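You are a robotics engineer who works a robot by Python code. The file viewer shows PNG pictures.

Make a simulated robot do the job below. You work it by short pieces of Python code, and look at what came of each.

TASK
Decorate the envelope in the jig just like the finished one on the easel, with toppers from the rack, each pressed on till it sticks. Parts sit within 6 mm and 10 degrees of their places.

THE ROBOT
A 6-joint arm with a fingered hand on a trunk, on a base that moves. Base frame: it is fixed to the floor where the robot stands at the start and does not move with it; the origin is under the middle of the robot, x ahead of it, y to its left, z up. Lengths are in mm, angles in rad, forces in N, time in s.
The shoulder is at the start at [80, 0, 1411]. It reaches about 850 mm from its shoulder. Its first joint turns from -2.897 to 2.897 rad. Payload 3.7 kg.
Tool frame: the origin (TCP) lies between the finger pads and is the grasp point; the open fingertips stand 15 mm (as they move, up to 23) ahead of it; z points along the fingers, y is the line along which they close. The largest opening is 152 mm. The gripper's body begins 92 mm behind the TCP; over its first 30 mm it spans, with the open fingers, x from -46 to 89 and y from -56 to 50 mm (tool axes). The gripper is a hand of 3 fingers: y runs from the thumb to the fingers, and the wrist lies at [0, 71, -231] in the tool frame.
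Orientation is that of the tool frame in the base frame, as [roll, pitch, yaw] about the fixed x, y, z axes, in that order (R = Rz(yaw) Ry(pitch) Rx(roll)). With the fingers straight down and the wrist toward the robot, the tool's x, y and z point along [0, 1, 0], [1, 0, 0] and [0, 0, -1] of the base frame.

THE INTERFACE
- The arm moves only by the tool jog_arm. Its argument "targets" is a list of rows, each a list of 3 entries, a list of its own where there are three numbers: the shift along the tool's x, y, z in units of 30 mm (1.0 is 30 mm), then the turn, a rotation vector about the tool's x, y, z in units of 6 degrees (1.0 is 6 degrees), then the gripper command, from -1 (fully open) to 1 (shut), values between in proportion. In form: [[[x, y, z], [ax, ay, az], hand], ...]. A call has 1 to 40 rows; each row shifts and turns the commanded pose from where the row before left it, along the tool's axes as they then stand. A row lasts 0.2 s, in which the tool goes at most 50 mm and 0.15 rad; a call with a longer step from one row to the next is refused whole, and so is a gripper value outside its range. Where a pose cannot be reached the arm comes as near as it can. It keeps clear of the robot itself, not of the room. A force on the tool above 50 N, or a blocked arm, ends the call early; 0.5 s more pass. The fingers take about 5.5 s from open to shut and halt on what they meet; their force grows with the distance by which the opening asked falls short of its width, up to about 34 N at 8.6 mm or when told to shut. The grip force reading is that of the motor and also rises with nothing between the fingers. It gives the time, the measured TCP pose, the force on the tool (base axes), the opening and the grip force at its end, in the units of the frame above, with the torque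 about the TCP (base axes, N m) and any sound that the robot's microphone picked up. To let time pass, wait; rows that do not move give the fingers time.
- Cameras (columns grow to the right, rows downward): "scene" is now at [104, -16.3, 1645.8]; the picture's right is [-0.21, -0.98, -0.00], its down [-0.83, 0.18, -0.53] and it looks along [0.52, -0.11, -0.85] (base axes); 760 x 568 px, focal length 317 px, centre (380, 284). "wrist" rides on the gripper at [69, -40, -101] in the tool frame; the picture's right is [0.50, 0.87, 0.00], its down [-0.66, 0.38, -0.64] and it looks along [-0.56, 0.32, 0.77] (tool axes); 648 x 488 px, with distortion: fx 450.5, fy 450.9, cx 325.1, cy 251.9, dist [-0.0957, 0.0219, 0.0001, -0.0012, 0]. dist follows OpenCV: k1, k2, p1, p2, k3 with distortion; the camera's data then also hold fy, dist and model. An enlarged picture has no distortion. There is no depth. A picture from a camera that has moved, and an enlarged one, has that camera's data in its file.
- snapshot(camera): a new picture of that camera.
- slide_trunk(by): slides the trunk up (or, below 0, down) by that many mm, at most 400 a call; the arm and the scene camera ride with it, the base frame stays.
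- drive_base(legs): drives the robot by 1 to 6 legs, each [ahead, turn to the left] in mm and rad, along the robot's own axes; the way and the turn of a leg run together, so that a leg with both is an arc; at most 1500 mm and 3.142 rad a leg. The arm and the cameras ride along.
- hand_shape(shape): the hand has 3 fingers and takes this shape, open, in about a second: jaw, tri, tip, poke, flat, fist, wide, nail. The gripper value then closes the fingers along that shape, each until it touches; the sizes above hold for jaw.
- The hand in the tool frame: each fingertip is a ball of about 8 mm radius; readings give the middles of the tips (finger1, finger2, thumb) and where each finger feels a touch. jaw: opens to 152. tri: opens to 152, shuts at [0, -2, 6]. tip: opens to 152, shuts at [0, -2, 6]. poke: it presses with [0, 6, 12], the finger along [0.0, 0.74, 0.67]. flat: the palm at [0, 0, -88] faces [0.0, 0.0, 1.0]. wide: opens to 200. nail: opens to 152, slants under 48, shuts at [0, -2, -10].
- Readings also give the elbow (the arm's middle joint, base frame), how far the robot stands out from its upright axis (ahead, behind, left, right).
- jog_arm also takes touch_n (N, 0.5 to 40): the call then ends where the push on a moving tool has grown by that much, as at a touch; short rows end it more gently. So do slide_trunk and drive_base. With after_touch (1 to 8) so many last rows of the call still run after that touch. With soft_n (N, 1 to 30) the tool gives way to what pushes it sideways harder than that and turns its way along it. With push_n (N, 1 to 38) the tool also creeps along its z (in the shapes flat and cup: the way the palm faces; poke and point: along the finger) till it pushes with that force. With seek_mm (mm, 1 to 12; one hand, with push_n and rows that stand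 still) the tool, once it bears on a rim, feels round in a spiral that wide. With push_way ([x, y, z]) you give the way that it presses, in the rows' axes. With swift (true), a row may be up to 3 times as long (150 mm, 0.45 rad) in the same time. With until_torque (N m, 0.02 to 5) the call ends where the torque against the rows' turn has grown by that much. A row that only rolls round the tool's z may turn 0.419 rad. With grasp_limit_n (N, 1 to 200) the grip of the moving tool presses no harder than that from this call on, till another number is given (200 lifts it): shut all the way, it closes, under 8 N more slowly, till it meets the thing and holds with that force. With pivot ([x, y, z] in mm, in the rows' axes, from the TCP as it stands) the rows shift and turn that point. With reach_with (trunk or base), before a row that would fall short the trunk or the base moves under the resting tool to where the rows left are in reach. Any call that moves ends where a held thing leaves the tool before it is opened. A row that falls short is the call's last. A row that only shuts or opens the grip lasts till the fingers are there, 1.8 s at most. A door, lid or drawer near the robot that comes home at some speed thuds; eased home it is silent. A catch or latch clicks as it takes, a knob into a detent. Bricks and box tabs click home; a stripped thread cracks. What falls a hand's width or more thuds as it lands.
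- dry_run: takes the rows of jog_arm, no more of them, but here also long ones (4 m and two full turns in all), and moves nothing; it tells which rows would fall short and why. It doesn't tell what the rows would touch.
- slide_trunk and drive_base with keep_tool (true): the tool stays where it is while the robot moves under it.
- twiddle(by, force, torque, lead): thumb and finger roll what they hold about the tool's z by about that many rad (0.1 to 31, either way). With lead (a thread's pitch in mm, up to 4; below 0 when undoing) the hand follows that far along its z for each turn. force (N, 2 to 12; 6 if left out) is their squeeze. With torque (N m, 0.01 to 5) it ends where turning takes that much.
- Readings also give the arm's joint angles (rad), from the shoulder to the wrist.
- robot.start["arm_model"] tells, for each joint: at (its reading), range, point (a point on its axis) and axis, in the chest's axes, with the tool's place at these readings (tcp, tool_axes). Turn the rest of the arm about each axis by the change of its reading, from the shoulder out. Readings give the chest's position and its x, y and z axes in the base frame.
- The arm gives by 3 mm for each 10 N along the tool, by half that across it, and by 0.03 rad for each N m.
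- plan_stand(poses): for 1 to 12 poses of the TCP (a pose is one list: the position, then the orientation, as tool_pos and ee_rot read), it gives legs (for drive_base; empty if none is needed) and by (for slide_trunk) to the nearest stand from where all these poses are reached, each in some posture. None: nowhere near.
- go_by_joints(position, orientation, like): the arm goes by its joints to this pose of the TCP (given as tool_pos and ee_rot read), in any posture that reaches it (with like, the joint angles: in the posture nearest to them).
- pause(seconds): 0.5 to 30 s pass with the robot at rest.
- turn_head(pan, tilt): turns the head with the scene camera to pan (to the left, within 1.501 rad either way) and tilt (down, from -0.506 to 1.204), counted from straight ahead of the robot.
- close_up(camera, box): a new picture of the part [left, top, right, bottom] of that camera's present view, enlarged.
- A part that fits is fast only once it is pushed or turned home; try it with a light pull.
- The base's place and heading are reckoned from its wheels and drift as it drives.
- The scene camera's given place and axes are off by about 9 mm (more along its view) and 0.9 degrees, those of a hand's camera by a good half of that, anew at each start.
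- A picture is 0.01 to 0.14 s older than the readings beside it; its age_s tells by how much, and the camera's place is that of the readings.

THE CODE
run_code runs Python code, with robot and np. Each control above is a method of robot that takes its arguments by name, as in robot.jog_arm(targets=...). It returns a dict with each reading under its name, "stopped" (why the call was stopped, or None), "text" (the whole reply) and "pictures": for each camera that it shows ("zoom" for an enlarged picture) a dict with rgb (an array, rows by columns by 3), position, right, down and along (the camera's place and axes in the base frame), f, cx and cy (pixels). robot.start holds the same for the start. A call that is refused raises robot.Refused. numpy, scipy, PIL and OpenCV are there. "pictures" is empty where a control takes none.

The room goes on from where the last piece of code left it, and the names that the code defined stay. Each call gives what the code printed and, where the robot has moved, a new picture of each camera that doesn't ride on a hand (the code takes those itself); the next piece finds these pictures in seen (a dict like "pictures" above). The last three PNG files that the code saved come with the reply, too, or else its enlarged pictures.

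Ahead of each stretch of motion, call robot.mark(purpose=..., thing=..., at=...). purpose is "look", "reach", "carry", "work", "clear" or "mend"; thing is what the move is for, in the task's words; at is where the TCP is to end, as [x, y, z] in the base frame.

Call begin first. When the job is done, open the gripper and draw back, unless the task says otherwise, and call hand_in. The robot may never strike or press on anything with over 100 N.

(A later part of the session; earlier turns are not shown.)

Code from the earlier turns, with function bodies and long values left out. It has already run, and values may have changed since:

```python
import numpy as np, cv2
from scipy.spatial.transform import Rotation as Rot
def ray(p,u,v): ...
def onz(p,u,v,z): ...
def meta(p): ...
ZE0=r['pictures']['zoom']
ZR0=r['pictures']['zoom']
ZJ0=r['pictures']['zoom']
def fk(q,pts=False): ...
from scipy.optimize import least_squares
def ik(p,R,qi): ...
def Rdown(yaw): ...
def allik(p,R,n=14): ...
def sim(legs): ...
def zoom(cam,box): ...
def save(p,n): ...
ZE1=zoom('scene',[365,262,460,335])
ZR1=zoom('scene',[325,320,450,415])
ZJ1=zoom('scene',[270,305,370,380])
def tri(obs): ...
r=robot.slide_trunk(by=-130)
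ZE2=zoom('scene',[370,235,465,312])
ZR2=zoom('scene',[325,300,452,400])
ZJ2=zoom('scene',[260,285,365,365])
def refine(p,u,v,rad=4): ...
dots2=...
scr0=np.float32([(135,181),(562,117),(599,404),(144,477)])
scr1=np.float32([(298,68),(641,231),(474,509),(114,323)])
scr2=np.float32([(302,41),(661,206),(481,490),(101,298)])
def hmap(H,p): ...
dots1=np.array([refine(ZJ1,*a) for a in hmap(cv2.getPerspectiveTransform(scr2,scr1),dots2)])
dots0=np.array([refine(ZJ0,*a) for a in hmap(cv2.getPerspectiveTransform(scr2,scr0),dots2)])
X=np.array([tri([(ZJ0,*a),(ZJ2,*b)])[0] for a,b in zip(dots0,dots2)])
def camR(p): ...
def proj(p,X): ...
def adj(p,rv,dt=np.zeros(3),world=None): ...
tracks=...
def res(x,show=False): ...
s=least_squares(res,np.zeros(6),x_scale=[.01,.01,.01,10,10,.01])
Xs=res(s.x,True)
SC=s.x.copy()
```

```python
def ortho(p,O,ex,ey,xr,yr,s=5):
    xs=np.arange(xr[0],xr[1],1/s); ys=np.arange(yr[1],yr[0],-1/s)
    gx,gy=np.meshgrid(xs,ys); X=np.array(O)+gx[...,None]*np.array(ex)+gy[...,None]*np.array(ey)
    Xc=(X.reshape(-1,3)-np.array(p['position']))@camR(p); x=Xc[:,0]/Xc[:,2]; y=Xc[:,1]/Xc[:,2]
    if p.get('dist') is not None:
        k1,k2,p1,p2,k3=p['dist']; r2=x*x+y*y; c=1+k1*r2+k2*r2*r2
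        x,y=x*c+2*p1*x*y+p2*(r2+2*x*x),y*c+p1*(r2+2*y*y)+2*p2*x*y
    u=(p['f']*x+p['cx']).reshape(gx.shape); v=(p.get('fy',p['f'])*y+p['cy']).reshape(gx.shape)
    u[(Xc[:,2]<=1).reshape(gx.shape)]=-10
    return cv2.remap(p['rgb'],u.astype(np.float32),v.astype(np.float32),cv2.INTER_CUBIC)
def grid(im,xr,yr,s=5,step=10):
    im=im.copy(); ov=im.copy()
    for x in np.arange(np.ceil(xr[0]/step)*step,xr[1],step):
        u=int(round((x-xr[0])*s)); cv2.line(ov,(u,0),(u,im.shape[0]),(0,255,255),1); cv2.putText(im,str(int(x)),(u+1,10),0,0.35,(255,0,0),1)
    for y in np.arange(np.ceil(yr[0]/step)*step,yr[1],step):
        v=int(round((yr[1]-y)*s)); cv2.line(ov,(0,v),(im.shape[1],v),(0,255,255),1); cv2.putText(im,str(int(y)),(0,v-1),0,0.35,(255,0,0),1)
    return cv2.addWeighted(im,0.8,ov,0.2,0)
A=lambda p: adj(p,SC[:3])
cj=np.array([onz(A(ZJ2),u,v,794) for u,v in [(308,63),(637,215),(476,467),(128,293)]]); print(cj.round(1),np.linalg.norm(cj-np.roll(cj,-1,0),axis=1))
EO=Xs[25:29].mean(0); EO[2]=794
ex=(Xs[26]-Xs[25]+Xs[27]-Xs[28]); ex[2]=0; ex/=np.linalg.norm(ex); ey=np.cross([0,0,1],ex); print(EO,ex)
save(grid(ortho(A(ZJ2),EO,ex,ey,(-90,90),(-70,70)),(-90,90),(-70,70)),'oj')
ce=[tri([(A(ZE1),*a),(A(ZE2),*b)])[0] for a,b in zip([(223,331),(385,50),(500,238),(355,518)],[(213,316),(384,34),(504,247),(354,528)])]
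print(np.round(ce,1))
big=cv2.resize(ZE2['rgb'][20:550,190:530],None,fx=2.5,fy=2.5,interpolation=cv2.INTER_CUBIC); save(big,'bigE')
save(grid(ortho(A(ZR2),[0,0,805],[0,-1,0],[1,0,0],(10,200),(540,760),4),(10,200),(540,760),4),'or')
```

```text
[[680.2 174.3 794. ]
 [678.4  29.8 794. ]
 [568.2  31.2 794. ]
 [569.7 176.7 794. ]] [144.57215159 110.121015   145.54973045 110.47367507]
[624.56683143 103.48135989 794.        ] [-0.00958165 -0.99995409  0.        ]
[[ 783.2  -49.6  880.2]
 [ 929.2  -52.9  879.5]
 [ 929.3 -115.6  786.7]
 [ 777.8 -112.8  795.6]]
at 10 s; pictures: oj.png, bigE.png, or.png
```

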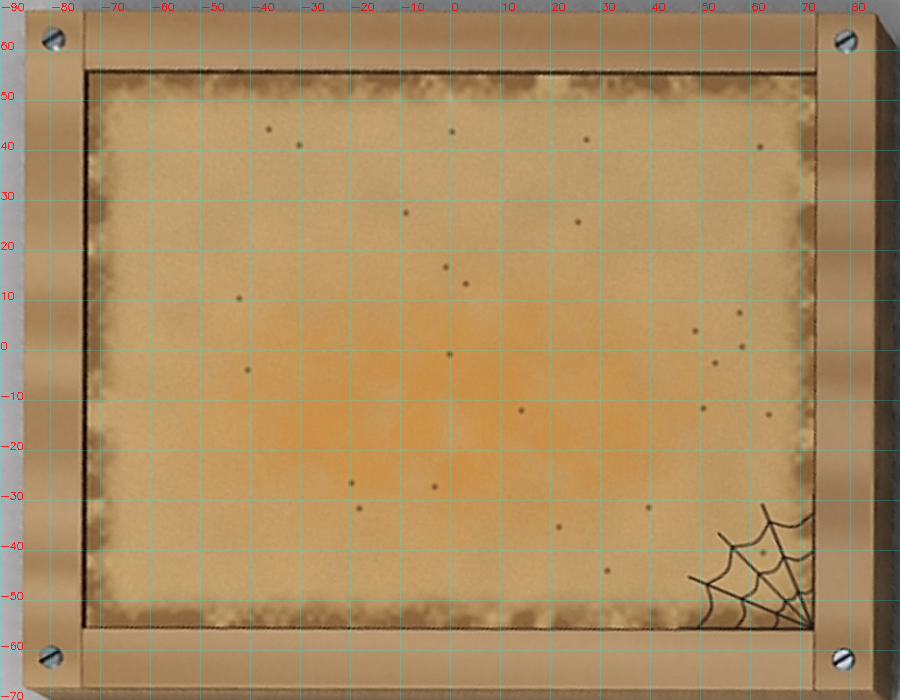

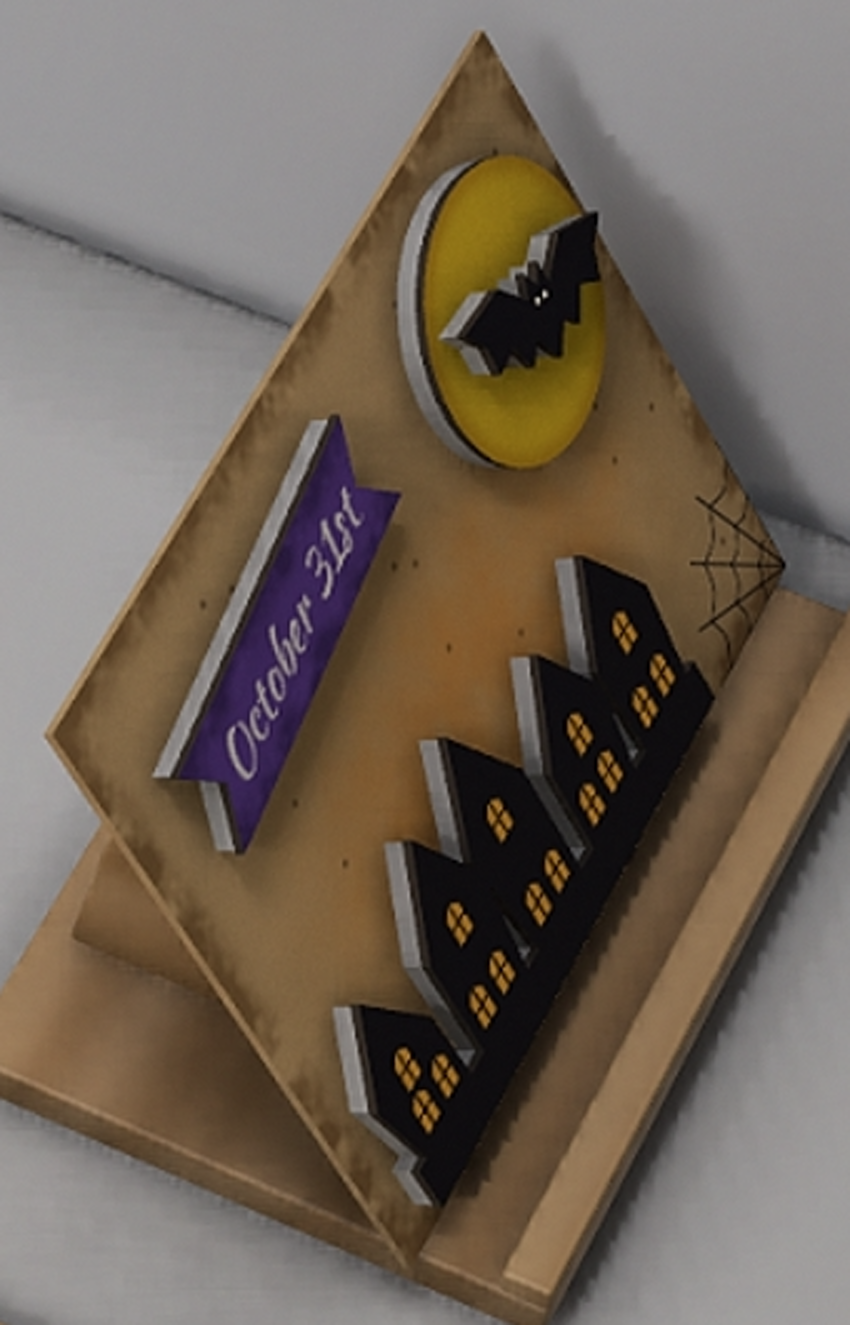

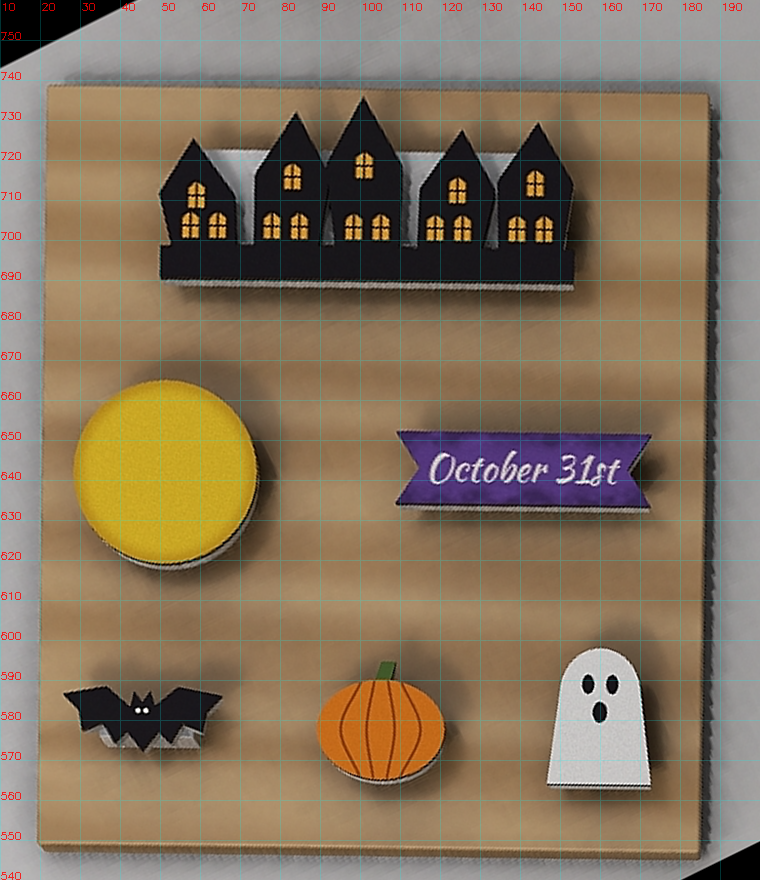

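```python
DE=np.c_[(Xs[:25]-EO)@ex,(Xs[:25]-EO)@ey]; print(DE.round(1).tolist())
b2z=lambda u,v:((u+.5)/2.5-.5+190,(v+.5)/2.5-.5+20)
ed={0:(203,604),1:(230,591),8:(394,567),9:(416,563),11:(449,647),12:(521,632),6:(296,803),7:(345,863),20:(615,460),21:(652,406),4:(495,152)}
obj=[[*DE[k],0] for k in ed if k not in (1,4)]; img=[refine(ZE2,*b2z(*ed[k]),rad=3) for k in ed if k not in (1,4)]
obj+=[[-72.8,55.3,0],[72.8,55.3,0],[72.8,-55.3,0]]; img+=[b2z(55,737),b2z(485,31),b2z(786,566)]
K=np.array([[ZE2['f'],0,ZE2['cx']],[0,ZE2['f'],ZE2['cy']],[0,0,1]])
n,rvs,tvs,errs=cv2.solvePnPGeneric(np.float64(obj),np.float64(img),K,None,flags=cv2.SOLVEPNP_IPPE); print(errs.ravel())
rv,tv=cv2.solvePnPRefineLM(np.float64(obj),np.float64(img),K,None,rvs[0],tvs[0])
print((cv2.projectPoints(np.float64(obj),rv,tv,K,None)[0].reshape(-1,2)-img).round(1).tolist())
p=A(ZE2); RE=camR(p)@cv2.Rodrigues(rv)[0]; OE=p['position']+camR(p)@tv.ravel(); print(RE.round(3),OE)
def onE(p,u,v,h):
    o,d=ray(p,u,v); o=(o-OE)@RE; d=d@RE; return (o+d*(h-o[2])/d[2])[:2]
for bot,top in [((152,776),(176,778)),((311,421),(338,414)),((333,1007),(359,1004)),((386,843),(412,841)),((419,741),(446,738)),((555,559),(582,555)),((222,851),(246,853))]:
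    hs=np.arange(0,8,.1); e=[np.linalg.norm(onE(p,*b2z(*bot),0)-onE(p,*b2z(*top),h)) for h in hs]; print(hs[np.argmin(e)],min(e),onE(p,*b2z(*bot),0))
save(grid(ortho(p,OE+4*RE[:,2],RE[:,0],RE[:,1],(-80,80),(-60,60),6),(-80,80),(-60,60),6),'oe4')
save(grid(ortho(p,OE+8*RE[:,2],RE[:,0],RE[:,1],(0,80),(-5,60),10),(0,80),(-5,60),10),'oe8')
```

```text
[[-36.4, 44.2], [-30.3, 41.1], [0.2, 43.7], [27.2, 42.1], [61.9, 40.8], [-9.0, 27.5], [-42.3, 10.4], [-40.5, -3.9], [-0.9, 16.6], [3.0, 13.3], [25.5, 25.7], [-0.2, -0.7], [14.2, -12.1], [-19.7, -26.6], [-18.2, -31.6], [-3.2, -27.3], [49.0, 3.9], [57.8, 7.5], [53.0, -2.5], [58.3, 0.7], [50.6, -11.6], [63.7, -12.9], [21.7, -35.4], [39.7, -31.5], [31.4, -44.1]]
[0.42820756 6.58043115]
[[0.8, 0.1], [0.4, 0.3], [0.3, 0.2], [-0.0, 0.1], [0.1, 0.3], [0.1, -0.1], [-0.0, -0.1], [0.1, 0.4], [0.1, 0.5], [-1.0, -0.4], [-0.3, -0.3], [-0.5, -0.9]]
[[ 1.     0.013 -0.025]
 [-0.028  0.571 -0.821]
 [ 0.003  0.821  0.571]] [855.41760947 -82.01399354 835.10383622]
4.2 0.32986562886253756 [-61.90118604  36.20290172]
4.9 0.7342553045945406 [ 0.0192402  44.82457057]
4.6000000000000005 0.492183253382425 [-57.47693854 -16.01844563]
4.6000000000000005 0.27210767079712944 [-31.64632114  -9.17759164]
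4.800000000000001 0.3585781459595224 [-15.27776115  -4.85069558]
4.9 0.41233140338281193 [ 28.5587917  -10.78138907]
4.2 0.30108641091544225 [-58.76440895  17.82901734]
at 10 s; pictures: oe4.png, oe8.png
```

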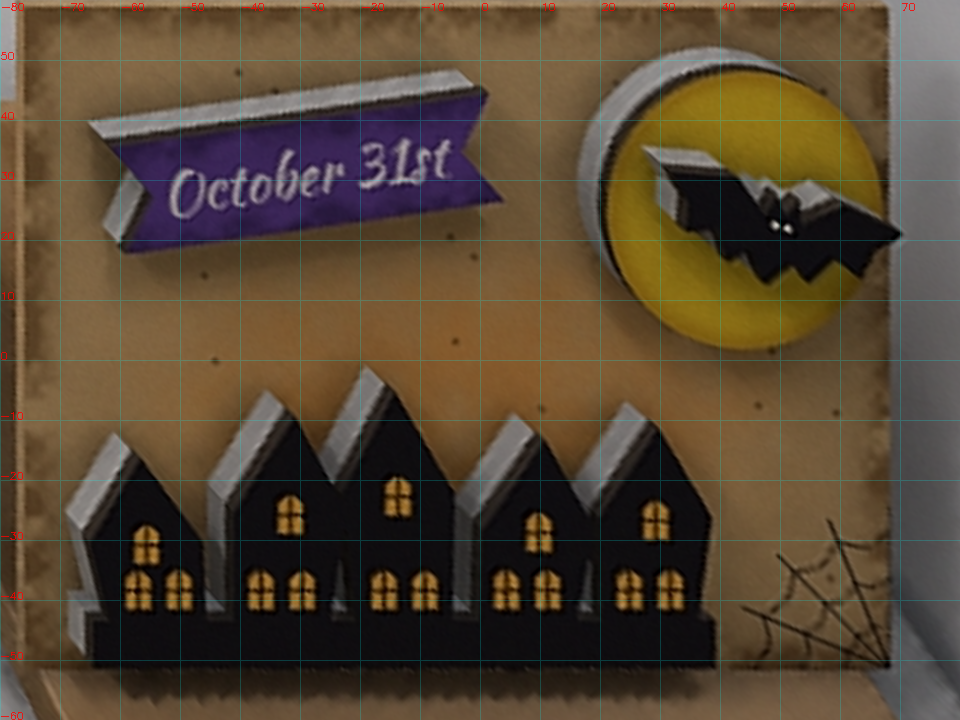

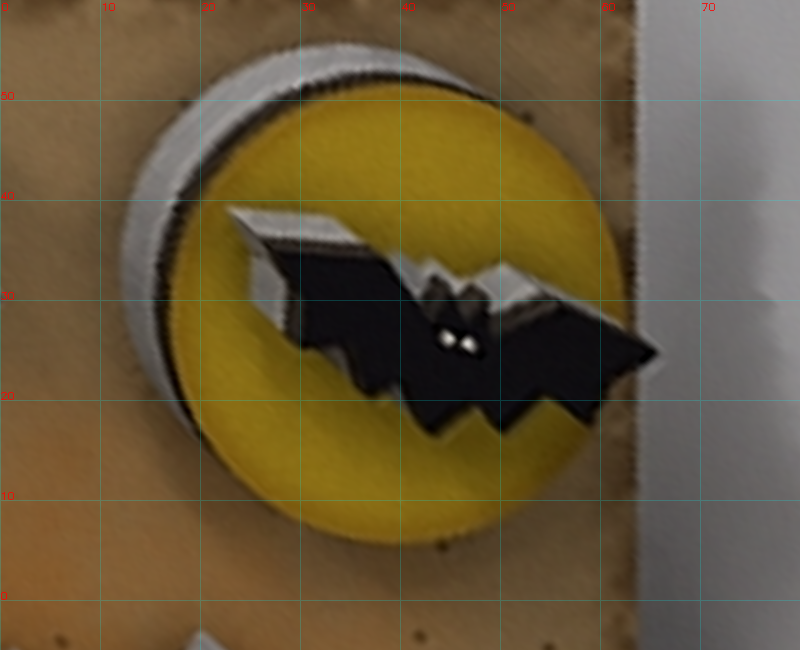

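```python
from scipy.spatial.transform import Slerp
from scipy.interpolate import PchipInterpolator
ST={'r':r,'g':-1.0}
def pose(r=None):
    r=r or ST['r']; return np.array(r['tool_pos'],float),Rot.from_euler('xyz',r['ee_rot']).as_matrix()
def gw(w): return float(np.clip(1-2*w/152,-1,1))
def rows_from(ps,Rs,gs,start=None):
    p,R=start or pose(); rows=[]
    for p2,R2,g in zip(ps,Rs,gs):
        rows.append([(R.T@(p2-p)/30).tolist(),(Rot.from_matrix(R.T@R2).as_rotvec()/np.radians(6)).tolist(),float(g)]); p,R=p2,R2
    return rows
def bez(P,t):
    P=[np.array(a,float) for a in P]
    while len(P)>1: P=[(1-t)*a+t*b for a,b in zip(P[:-1],P[1:])]
    return P[0]
def plan(ctrl,R2,n,g=None,gspan=(0,1),rspan=(0,1)):
    p,R=pose(); g0=ST['g']; g=g0 if g is None else g
    ts=np.arange(1,n+1)/n; e=0.35*ts+0.65*(3*ts**2-2*ts**3)
    rvv=Rot.from_matrix(R.T@R2).as_rotvec()
    ps=[bez([p]+list(ctrl),t) for t in e]
    fr=lambda t,sp: float(np.clip((t-sp[0])/(sp[1]-sp[0]),0,1))
    Rs=[R@Rot.from_rotvec(rvv*fr(t,rspan)).as_matrix() for t in e]
    gs=[g0+(g-g0)*fr(t,gspan) for t in ts]
    return rows_from(ps,Rs,gs),ps,Rs
def go(rows,**kw):
    r=robot.jog_arm(targets=rows,**kw); ST['r']=r; ST['g']=rows[-1][2]
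    print('\n'.join(l for l in r['text'].split('\n') if not l.startswith(('elbow','trunk','robot x','stands','chest axes','head','shape')))); return r
def chk(ps,Rs):
    q=np.array(ST['r']['joint angles']); ch=np.array(ST['r']['chest position']); C=np.array(ST['r']['chest axes'])
    for p_,R_ in zip(ps,Rs):
        q,e=ik(C@(p_-ch),C@R_,q); print(p_.round(0),q.round(2),round(e,1),'elbow',(C.T@fk(q,True)[2][3]+ch).round(0))
rows,ps,Rs=plan([[640,-520,890],[670,-290,905]],Rdown(np.radians(225)),22,g=gw(84))
chk(ps,Rs); print(robot.dry_run(targets=rows)['text'])
```

```text
[ 627. -616.  798.] [ 0.77  0.8   0.    0.75 -0.55 -2.01 -0.94] 3.2 elbow [ 515. -432. 1068.]
[ 628. -610.  803.] [ 0.76  0.78  0.    0.8  -0.58 -2.01 -1.01] 7.1 elbow [ 514. -426. 1063.]
[ 629. -603.  809.] [ 0.74  0.74  0.    0.88 -0.61 -2.01 -1.11] 11.1 elbow [ 511. -418. 1054.]
[ 630. -594.  816.] [ 0.72  0.69  0.    1.01 -0.65 -2.01 -1.22] 14.2 elbow [ 505. -405. 1040.]
[ 631. -583.  824.] [ 0.7   0.62  0.    1.16 -0.7  -2.01 -1.35] 15.4 elbow [ 497. -390. 1025.]
[ 633. -571.  832.] [ 0.67  0.57  0.    1.3  -0.73 -2.01 -1.48] 14.3 elbow [ 490. -376. 1012.]
[ 635. -557.  840.] [ 0.63  0.52  0.    1.42 -0.76 -2.01 -1.6 ] 11.7 elbow [ 484. -362. 1003.]
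[ 637. -542.  848.] [ 0.6   0.48  0.    1.53 -0.78 -2.01 -1.72] 7.9 elbow [ 479. -350.  995.]
[ 639. -525.  855.] [ 0.56  0.44  0.    1.63 -0.79 -2.01 -1.83] 3.7 elbow [ 474. -338.  988.]
[ 642. -507.  863.] [ 0.51  0.41  0.    1.73 -0.79 -2.   -1.95] 0.0 elbow [ 470. -327.  983.]
[ 644. -487.  870.] [ 0.47  0.37  0.    1.82 -0.78 -1.99 -2.05] 0.0 elbow [ 464. -315.  977.]
[ 647. -467.  876.] [ 0.42  0.34  0.    1.9  -0.76 -1.97 -2.15] 0.0 elbow [ 458. -304.  972.]
[ 650. -446.  882.] [ 0.37  0.31  0.    1.97 -0.73 -1.95 -2.24] 0.0 elbow [ 452. -294.  968.]
[ 652. -425.  887.] [ 0.32  0.29  0.    2.04 -0.7  -1.94 -2.31] 0.0 elbow [ 447. -285.  964.]
[ 655. -403.  891.] [ 0.27  0.26  0.    2.09 -0.67 -1.93 -2.38] 0.0 elbow [ 442. -277.  962.]
[ 658. -383.  895.] [ 0.22  0.25  0.    2.14 -0.64 -1.92 -2.45] 0.0 elbow [ 438. -269.  959.]
[ 661. -362.  898.] [ 0.17  0.23  0.    2.17 -0.61 -1.91 -2.5 ] 0.0 elbow [ 435. -262.  958.]
[ 663. -343.  900.] [ 0.12  0.22  0.    2.2  -0.58 -1.91 -2.54] 0.0 elbow [ 432. -257.  957.]
[ 665. -326.  902.] [ 0.08  0.21  0.    2.22 -0.56 -1.9  -2.58] 0.0 elbow [ 430. -252.  956.]
[ 667. -311.  903.] [ 0.04  0.21  0.    2.24 -0.54 -1.9  -2.61] 0.0 elbow [ 429. -248.  955.]
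[ 669. -299.  904.] [ 0.01  0.21  0.    2.25 -0.52 -1.89 -2.63] 0.0 elbow [ 428. -244.  955.]
[ 670. -290.  905.] [-0.02  0.2   0.    2.25 -0.5  -1.89 -2.65] 0.0 elbow [ 428. -242.  955.]
would fall short: row 1, 2, 3, 4, 5, 6 (row 1: joint 5 at its end (1 is at the shoulder); short by 4.0 mm and 0.017 rad; another posture of the arm reaches the last pose; with reach_with the robot looks for a place from which the rows are in reach)
fingertips at the last pose, as now bent (base frame): [[589.0, -312.0, 898.0], [692.0, -208.0, 898.0], [730.0, -349.0, 898.0]]
at 10 s; pictures: scene
```

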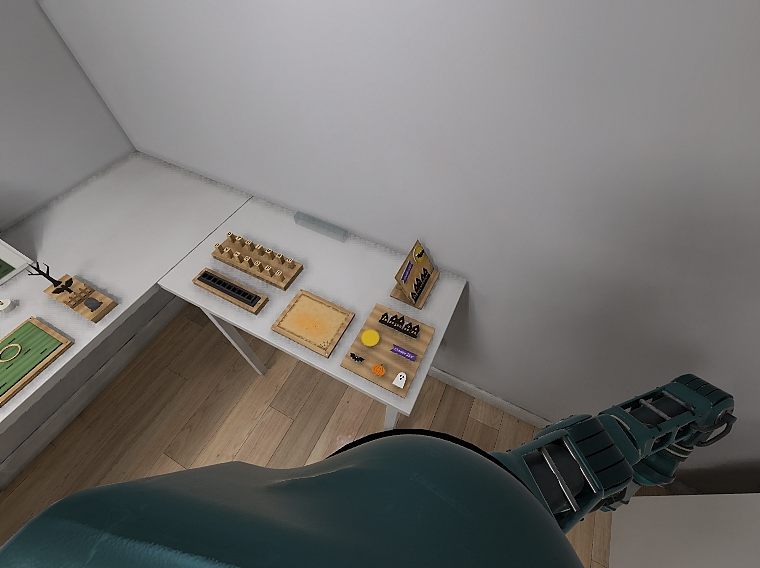

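```python
rows,ps,Rs=plan([[640,-590,785],[665,-450,880],[675,-290,885]],Rdown(np.radians(228)),22,g=gw(84))
d=robot.dry_run(targets=rows)['text']; print(d)
if 'fall short: row' not in d:
    robot.mark(purpose='reach',thing='houses topper',at=[703,-101,811])
    r=go(rows)
    WP=[]
    def wsnap(name=None):
        rr=robot.snapshot(camera='wrist'); w=rr['pictures']['wrist']; w['st']=ST['r']; WP.append(w)
        if name: save(cv2.resize(w['rgb'],None,fx=1.5,fy=1.5,interpolation=cv2.INTER_CUBIC),name)
        return w
    W1=wsnap('w1'); print(meta({k:v for k,v in W1.items() if k!='st'}))
else: chk(ps,Rs)
```

```text
every row is in reach
fingertips at the last pose, as now bent (base frame): [[595.0, -316.0, 878.0], [693.0, -207.0, 878.0], [738.0, -345.0, 878.0]]
t: 15.2
tool_pos: [676.7, -288.6, 883.0]
ee_rot: [-3.141, -0.007, -2.306]
wrist_force: [0.2, 0.5, -1.0]
wrist_torque: [0.01, 0.03, 0.01]
grip_width: 83.3
finger_force: 0.1
fingertips: [[43.2, 24.5, 6.0], [-42.2, 25.1, 5.9], [0.1, -50.4, 6.4]]
joint angles: [-0.016, 0.169, 0.0, 2.199, -0.468, -1.791, -2.641]
joints allow a turn about the tool's z of: [0.524, -0.349]
chest position: [244.0, -242.4, 1281.6]
{'position': array([ 658.4, -366.8,  984.9]), 'right': array([-0.978 ,  0.2087,  0.0013]), 'down': array([0.1615, 0.7523, 0.6388]), 'along': array([ 0.1323,  0.6249, -0.7695]), 'f': 450.5, 'cx': 325.1, 'cy': 251.9, 'fy': 450.9, 'dist': array([-0.0957,  0.0219,  0.0001, -0.0012,  0.    ]), 'model': 'radial', 'age_s': 0.091}
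at 15 s; pictures: scene, w1.png
```

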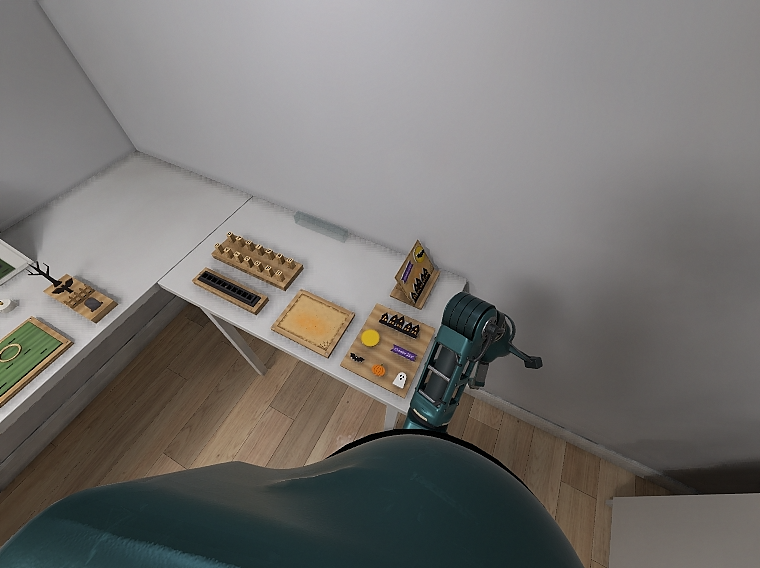

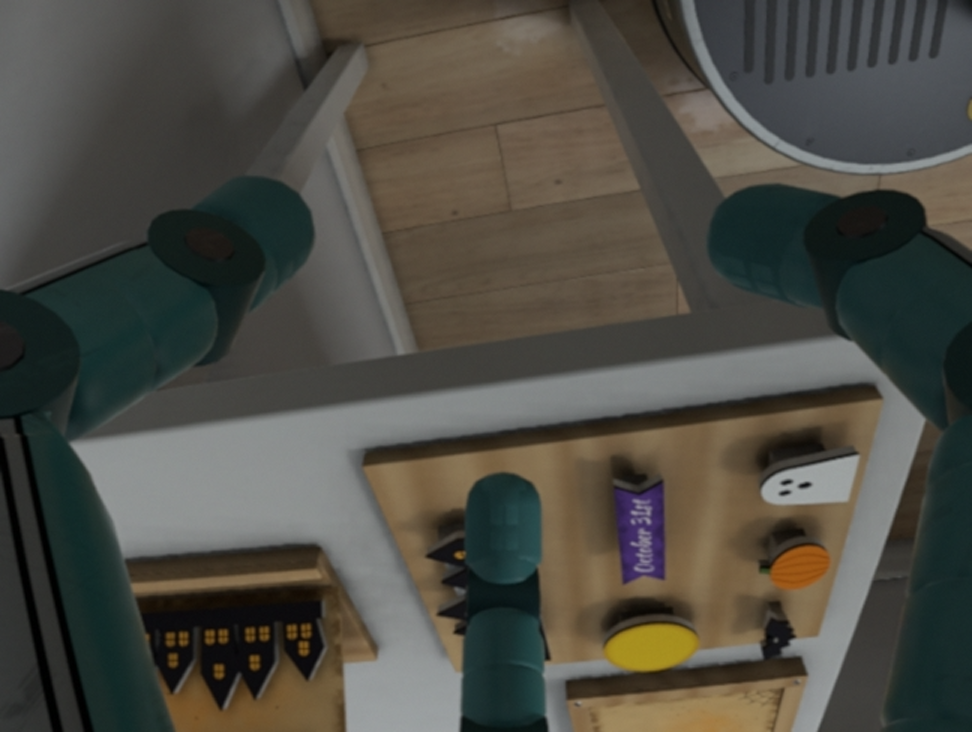

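```python
def tips(r=None):
    p,R=pose(r); return np.array((r or ST['r'])['fingertips'])@R.T+p
def draw(p,pts,rad=None,col=(255,0,0),im=None):
    im=p['rgb'].copy() if im is None else im
    for X in np.atleast_2d(pts):
        u,v=proj(p,X)[0]
        if abs(u)>5000 or abs(v)>5000: continue
        cv2.drawMarker(im,(int(round(u)),int(round(v))),col,cv2.MARKER_CROSS,8,1)
        if rad:
            d=X-p['position']; d/=np.linalg.norm(d); a=np.cross(d,[0.3,0.2,1]); a/=np.linalg.norm(a); b=np.cross(d,a)
            c=proj(p,np.array([X+rad*(np.cos(t)*a+np.sin(t)*b) for t in np.linspace(0,6.283,40)]))
            cv2.polylines(im,[np.int32(c.round())],True,col,1)
    return im
W1a=zoom('wrist',[360,245,620,488]); W1b=zoom('wrist',[60,60,648,420]); W1c=zoom('wrist',[220,280,420,488])
for w in (W1a,W1b,W1c): w['st']=ST['r']
save(draw(W1a,Xs),'w1a'); save(draw(W1b,tips(),8),'w1b'); save(draw(W1c,tips(),8,im=draw(W1c,Xs)),'w1c')
```

```text
at 15 s; pictures: w1a.png, w1b.png, w1c.png
```

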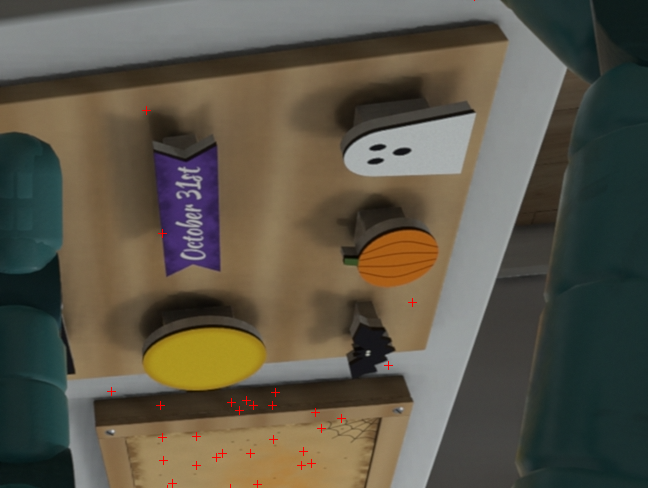

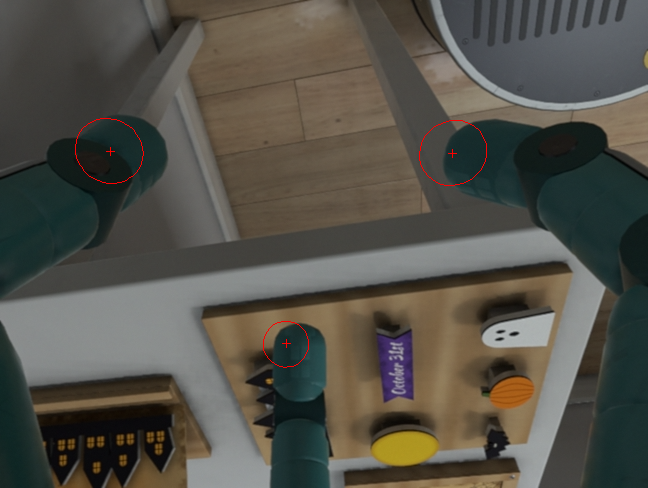

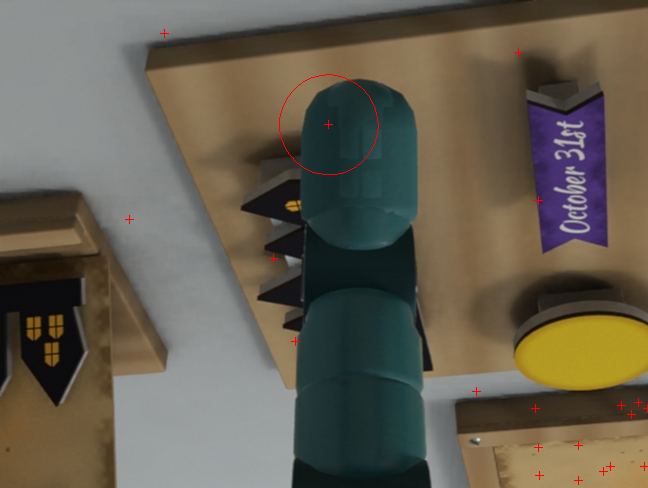

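```python
for p_,k in ((ZJ0,'s0'),(ZR0,'s0'),(ZE0,'s0'),(ZJ1,'s'),(ZR1,'s'),(ZE1,'s'),(ZJ2,'s'),(ZR2,'s'),(ZE2,'s'),(W1a,'w'),(W1b,'w'),(W1c,'w')): p_['kind']=k
names=['d%d'%i for i in range(25)]+['sTL','sTR','sBR','sBL','rTL','rTR','rBR','rBL','banTL','banTR','pk3','eTL','eTR','eBL']
TR={n:[(p_,np.array(uv,float)) for p_,k,uv in t] for n,t in zip(names,tracks)}
del TR['eBL']
def add(p,**kw):
    for n,uv in kw.items(): TR.setdefault(n,[]).append((p,np.array(uv,float)))
add(ZR2,banBL=(389,285),banBR=(528,349),gEL=(450,429),gER=(464,436),gM=(450,448),pk5=(552,137),pk4=(511,124),pk2=(430,80),pk1=(374,70),hBL=(323,123),hBR=(536,221),batE=(198,326.5))
add(ZR1,banBL=(384,293),banBR=(510,355),gEL=(438,430),gER=(451,436),gM=(438,447),pk5=(535,150),pk4=(497,137),pk2=(421,95),pk1=(369,85),hBL=(322,137),hBR=(519,231),batE=(207,332))
add(ZR0,gEL=(517,363),gER=(531,361.5),gM=(527,376),batE=(265,420),pk5=(429,113),pk4=(387,122),pk2=(296,128),pk1=(244,148))
add(W1a,banTR=(153,150),banTL=(166,275),banBL=(220,270),banBR=(217,144),rBR=(507,40),rBL=(427,349),sTR=(111,432),sBR=(399,410),gER=(378,147),gEL=(376,161),gM=(402,151.5),batE=(368,353))
add(W1c,rTR=(146,71),rTL=(288,388),pk5=(240,209),pk4=(264,248),pk3=(257,299))
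KN=[(W1b,tips()[2],(131,149)),(W1b,tips()[0],(479,153)),(W1c,tips()[1],(359,133))]
def cam(p,x=None):
    x=BA if x is None else x
    if p['kind']=='w': return adj(p,x[9:12],x[12:15])
    return adj(p,x[:3],x[3:6],world=x[6:9] if p['kind']=='s0' else None)
def resid(x,show=False):
    C={}; out=[]; XS={}
    def c(p):
        if id(p) not in C: C[id(p)]=cam(p,x)
        return C[id(p)]
    for n,t in TR.items():
        rs=[ray(c(p),*uv) for p,uv in t]; A_=np.zeros((3,3)); b=np.zeros(3)
        for o,d in rs: M=np.eye(3)-np.outer(d,d); A_+=M; b+=M@o
        if len(t)<2: continue
        X=np.linalg.solve(A_,b); XS[n]=X
        e=[np.cross(X-o,d) for o,d in rs]
        for (p,uv),v in zip(t,e): out+=list(v/(0.5 if p['kind']=='w' else 0.7))
        if show==2: print(n,X.round(1),[round(float(np.linalg.norm(v)),1) for v in e])
    for p,X,uv in KN:
        o,d=ray(c(p),*uv); v=np.cross(X-o,d); out+=list(v/0.4)
        if show: print('tip',np.linalg.norm(v).round(2))
    zz=np.array([XS['d%d'%i][2] for i in range(25)]); out+=list((zz-zz.mean())/0.7)
    out+=list(x/np.array([.012]*3+[6,6,9]+[10,10,.02]+[.007]*3+[4]*3))
    return XS if show else np.array(out)
BA=np.zeros(15)
def runba(show=1):
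    global BA,XS
    s=least_squares(resid,BA,x_scale=[.01]*3+[5]*5+[.01]*4+[5]*3,loss='soft_l1'); BA=s.x; print(BA.round(4)); XS=resid(BA,show)
runba(2)
```

```text
[ -0.0154   0.0117  -0.0135   3.2808 -11.6721 -10.7139   5.8506   6.565    0.002    0.0045  -0.0032  -0.0104  -5.0788   0.0862   2.5138]
d0 [676.8 138.  808.3] [0.0, 0.0, 0.0]
d1 [673.6 132.  808.1] [0.0, 0.0, 0.0]
d2 [675.8 101.3 808.2] [0.0, 0.1, 0.0]
d3 [673.8  74.3 808.2] [0.0, 0.0, 0.1]
d4 [671.9  39.6 808.2] [0.1, 0.0, 0.1]
d5 [659.7 110.7 808.2] [0.0, 0.0, 0.0]
d6 [643.  144.4 808.2] [0.0, 0.0, 0.0]
d7 [628.6 142.8 808.3] [0.0, 0.0, 0.0]
d8 [648.6 102.8 808.4] [0.0, 0.0, 0.0]
d9 [645.3  98.9 808.2] [0.0, 0.0, 0.0]
d10 [657.3  76.3 808.2] [0.0, 0.0, 0.0]
d11 [631.2 102.4 808.2] [0.0, 0.0, 0.0]
d12 [619.6  88.1 808.4] [0.0, 0.0, 0.0]
d13 [605.6 122.2 808.4] [0.0, 0.0, 0.0]
d14 [600.5 120.8 808.4] [0.0, 0.0, 0.0]
d15 [604.6 105.7 808.3] [0.0, 0.0, 0.0]
d16 [635.1  53.  808.3] [0.1, 0.0, 0.1]
d17 [638.7  44.1 808.3] [0.1, 0.0, 0.1]
d18 [628.7  49.1 808.3] [0.0, 0.0, 0.1]
d19 [631.8  43.7 808.4] [0.0, 0.0, 0.1]
d20 [619.6  51.6 808.5] [0.1, 0.0, 0.1]
d21 [618.1  38.4 808.4] [0.1, 0.0, 0.1]
d22 [596.2  80.8 808.4] [0.0, 0.0, 0.0]
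d23 [599.8  62.8 808.5] [0.0, 0.0, 0.1]
d24 [587.3  71.2 808.5] [0.0, 0.0, 0.0]
sTL [695.3 180.6 808.5] [0.3, 0.3, 0.2]
sTR [692.4  21.7 808.8] [0.1, 0.3, 0.1, 0.3]
sBR [568.6  23.8 808.9] [0.1, 0.2, 0.1, 0.1]
sBL [570.9 182.2 810. ] [0.2, 0.1, 0.1]
rTL [754.3 -20.8 803.9] [0.3, 0.3, 0.1, 0.3]
rTR [ 750.5 -189.4  805.1] [0.2, 0.8, 0.3, 0.3]
rBR [ 557.2 -185.8  804.8] [0.6, 0.5, 0.3, 0.1]
rBL [559.6 -17.6 804.2] [0.5, 0.4, 0.3, 0.3]
banTL [ 659.  -111.6  818.8] [0.2, 0.2, 0.1, 0.1]
banTR [ 658.  -174.8  818.6] [0.3, 0.2, 0.3, 0.3]
pk3 [ 742.7 -103.5  819.1] [0.6, 0.4, 0.4, 0.3]
eTL [935.8 -55.8 895.3] [0.2, 0.1, 0.1]
eTR [790.6 -51.3 894.4] [0.3, 0.2, 0.1]
banBL [ 640.9 -111.1  818.7] [0.3, 0.3, 0.2]
banBR [ 639.8 -174.6  819.3] [0.4, 0.3, 0.2]
gEL [ 595.  -158.9  819.7] [0.0, 0.2, 0.1, 0.0]
gER [ 594.9 -165.1  819.6] [0.1, 0.1, 0.1, 0.0]
gM [ 588.  -161.8  819.6] [0.2, 0.1, 0.2, 0.1]
pk5 [ 736.1 -147.7  819.6] [0.6, 0.5, 1.1, 0.2]
pk4 [ 734.6 -128.3  819. ] [0.1, 0.2, 0.2, 0.1]
pk2 [738.4 -86.4 820.2] [0.2, 0.2, 0.1]
pk1 [732.6 -61.1 819. ] [0.2, 0.1, 0.1]
hBL [696.5 -52.8 821.6] [0.0, 0.0]
hBR [ 695.3 -155.9  819.6] [0.0, 0.0]
batE [589.2 -46.9 818.8] [0.2, 0.2, 0.1, 0.2]
tip 0.43
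tip 0.31
tip 0.46
at 15 s; pictures: none, as the robot has not moved
```

```python
rows,ps,Rs=plan([[700,-135,892],[703,-117.5,860]],Rdown(np.radians(269.3)),12,g=gw(72))
d=robot.dry_run(targets=rows)['text']; print(d)
if 'fall short: row' not in d:
    r=go(rows)
    def wz(box):
        w=zoom('wrist',box); w['st']=ST['r']; w['kind']='w'; return w
    W2=wsnap('w2'); W2['kind']='w'
    W2z=wz([100,0,548,336])
    save(draw(cam(W2z),tips(),8.5,im=draw(cam(W2z),np.array(list(XS.values())))),'w2z')
```

```text
every row is in reach
fingertips at the last pose, as now bent (base frame): [[676.0, -161.0, 856.0], [676.0, -75.0, 856.0], [751.0, -118.0, 856.0]]
t: 17.9
tool_pos: [700.4, -118.4, 861.4]
ee_rot: [-3.139, 0.007, -1.58]
wrist_force: [0.4, 0.6, 0.4]
wrist_torque: [0.0, -0.01, -0.01]
grip_width: 72.3
finger_force: 0.0
fingertips: [[37.3, 22.4, 6.5], [-37.5, 21.2, 6.3], [0.0, -45.1, 5.8]]
joint angles: [-0.389, 0.206, 0.0, 2.047, -0.244, -1.592, -2.838]
joints allow a turn about the tool's z of: [1.047, -0.175]
chest position: [243.9, -242.5, 1281.6]
at 18 s; pictures: scene, w2.png, w2z.png
```

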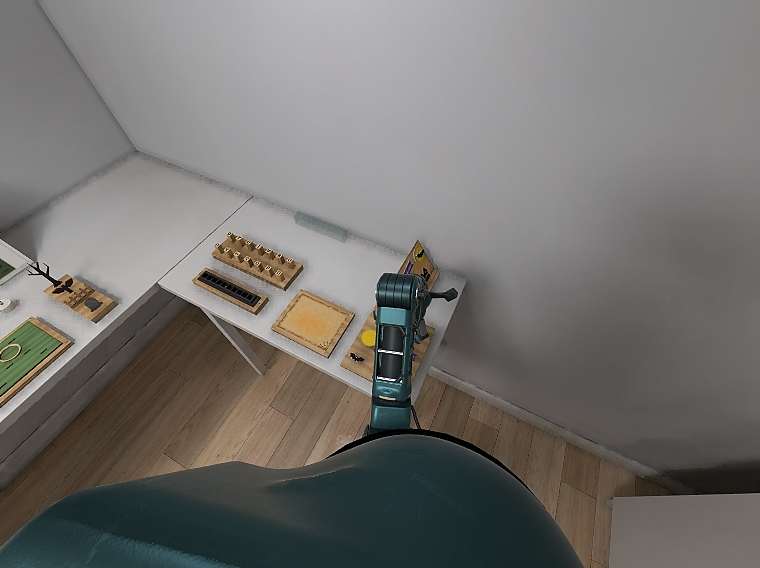

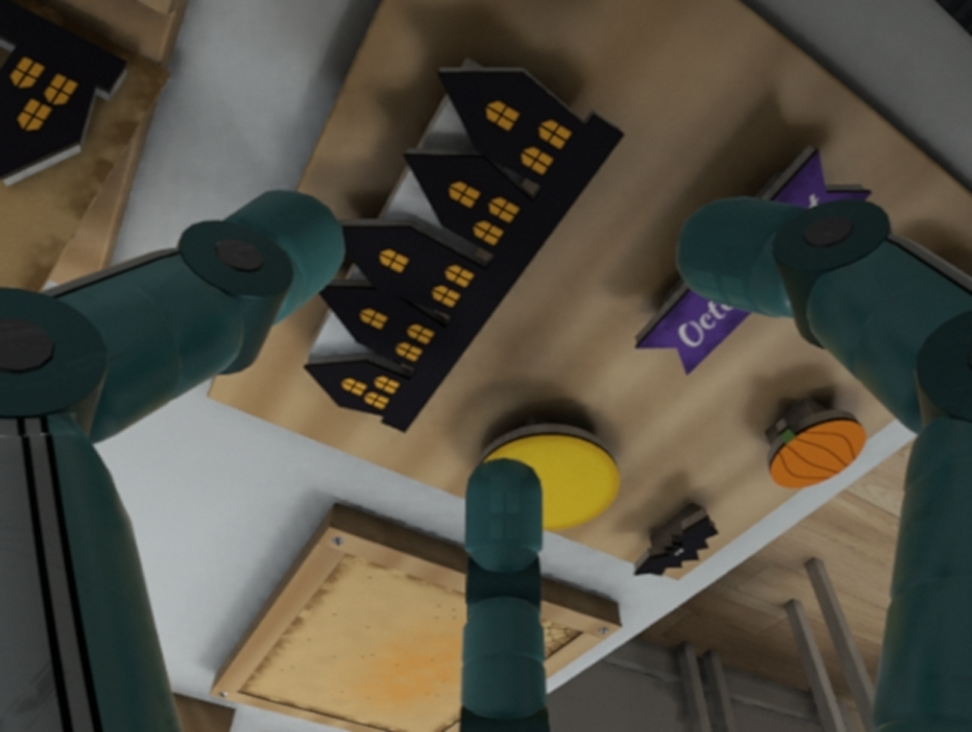

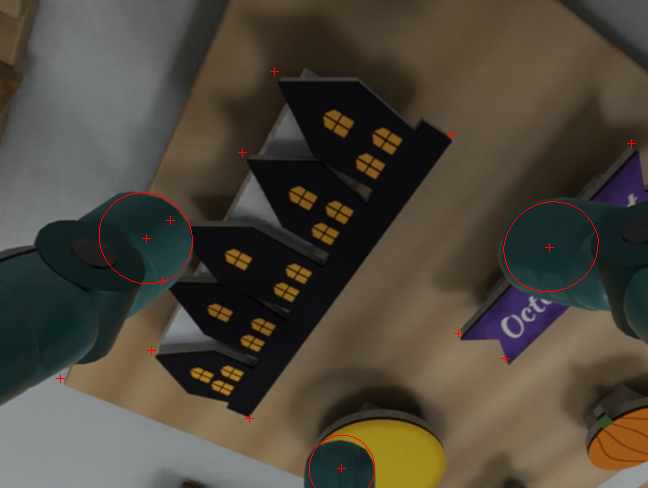

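```python
W2y=wz([130,290,500,488]); W2x=wz([380,200,600,400])
add(W2z,pk5=(278,81),pk4=(247,159),pk1=(156,355),hBR=(451,141),hBL=(249,416),banTL=(461,339),banBL=(509,364),banTR=(637,150),rTL=(64,383))
for w,n in ((W2y,'w2y'),(W2x,'w2x')): save(cv2.resize(w['rgb'],None,fx=2,fy=2,interpolation=cv2.INTER_CUBIC),n)
save(cv2.resize(np.clip(W2z['rgb']*1.6,0,255).astype(np.uint8),None,fx=2,fy=2,interpolation=cv2.INTER_CUBIC),'w2zz')
```

```text
at 18 s; pictures: w2y.png, w2x.png, w2zz.png
```

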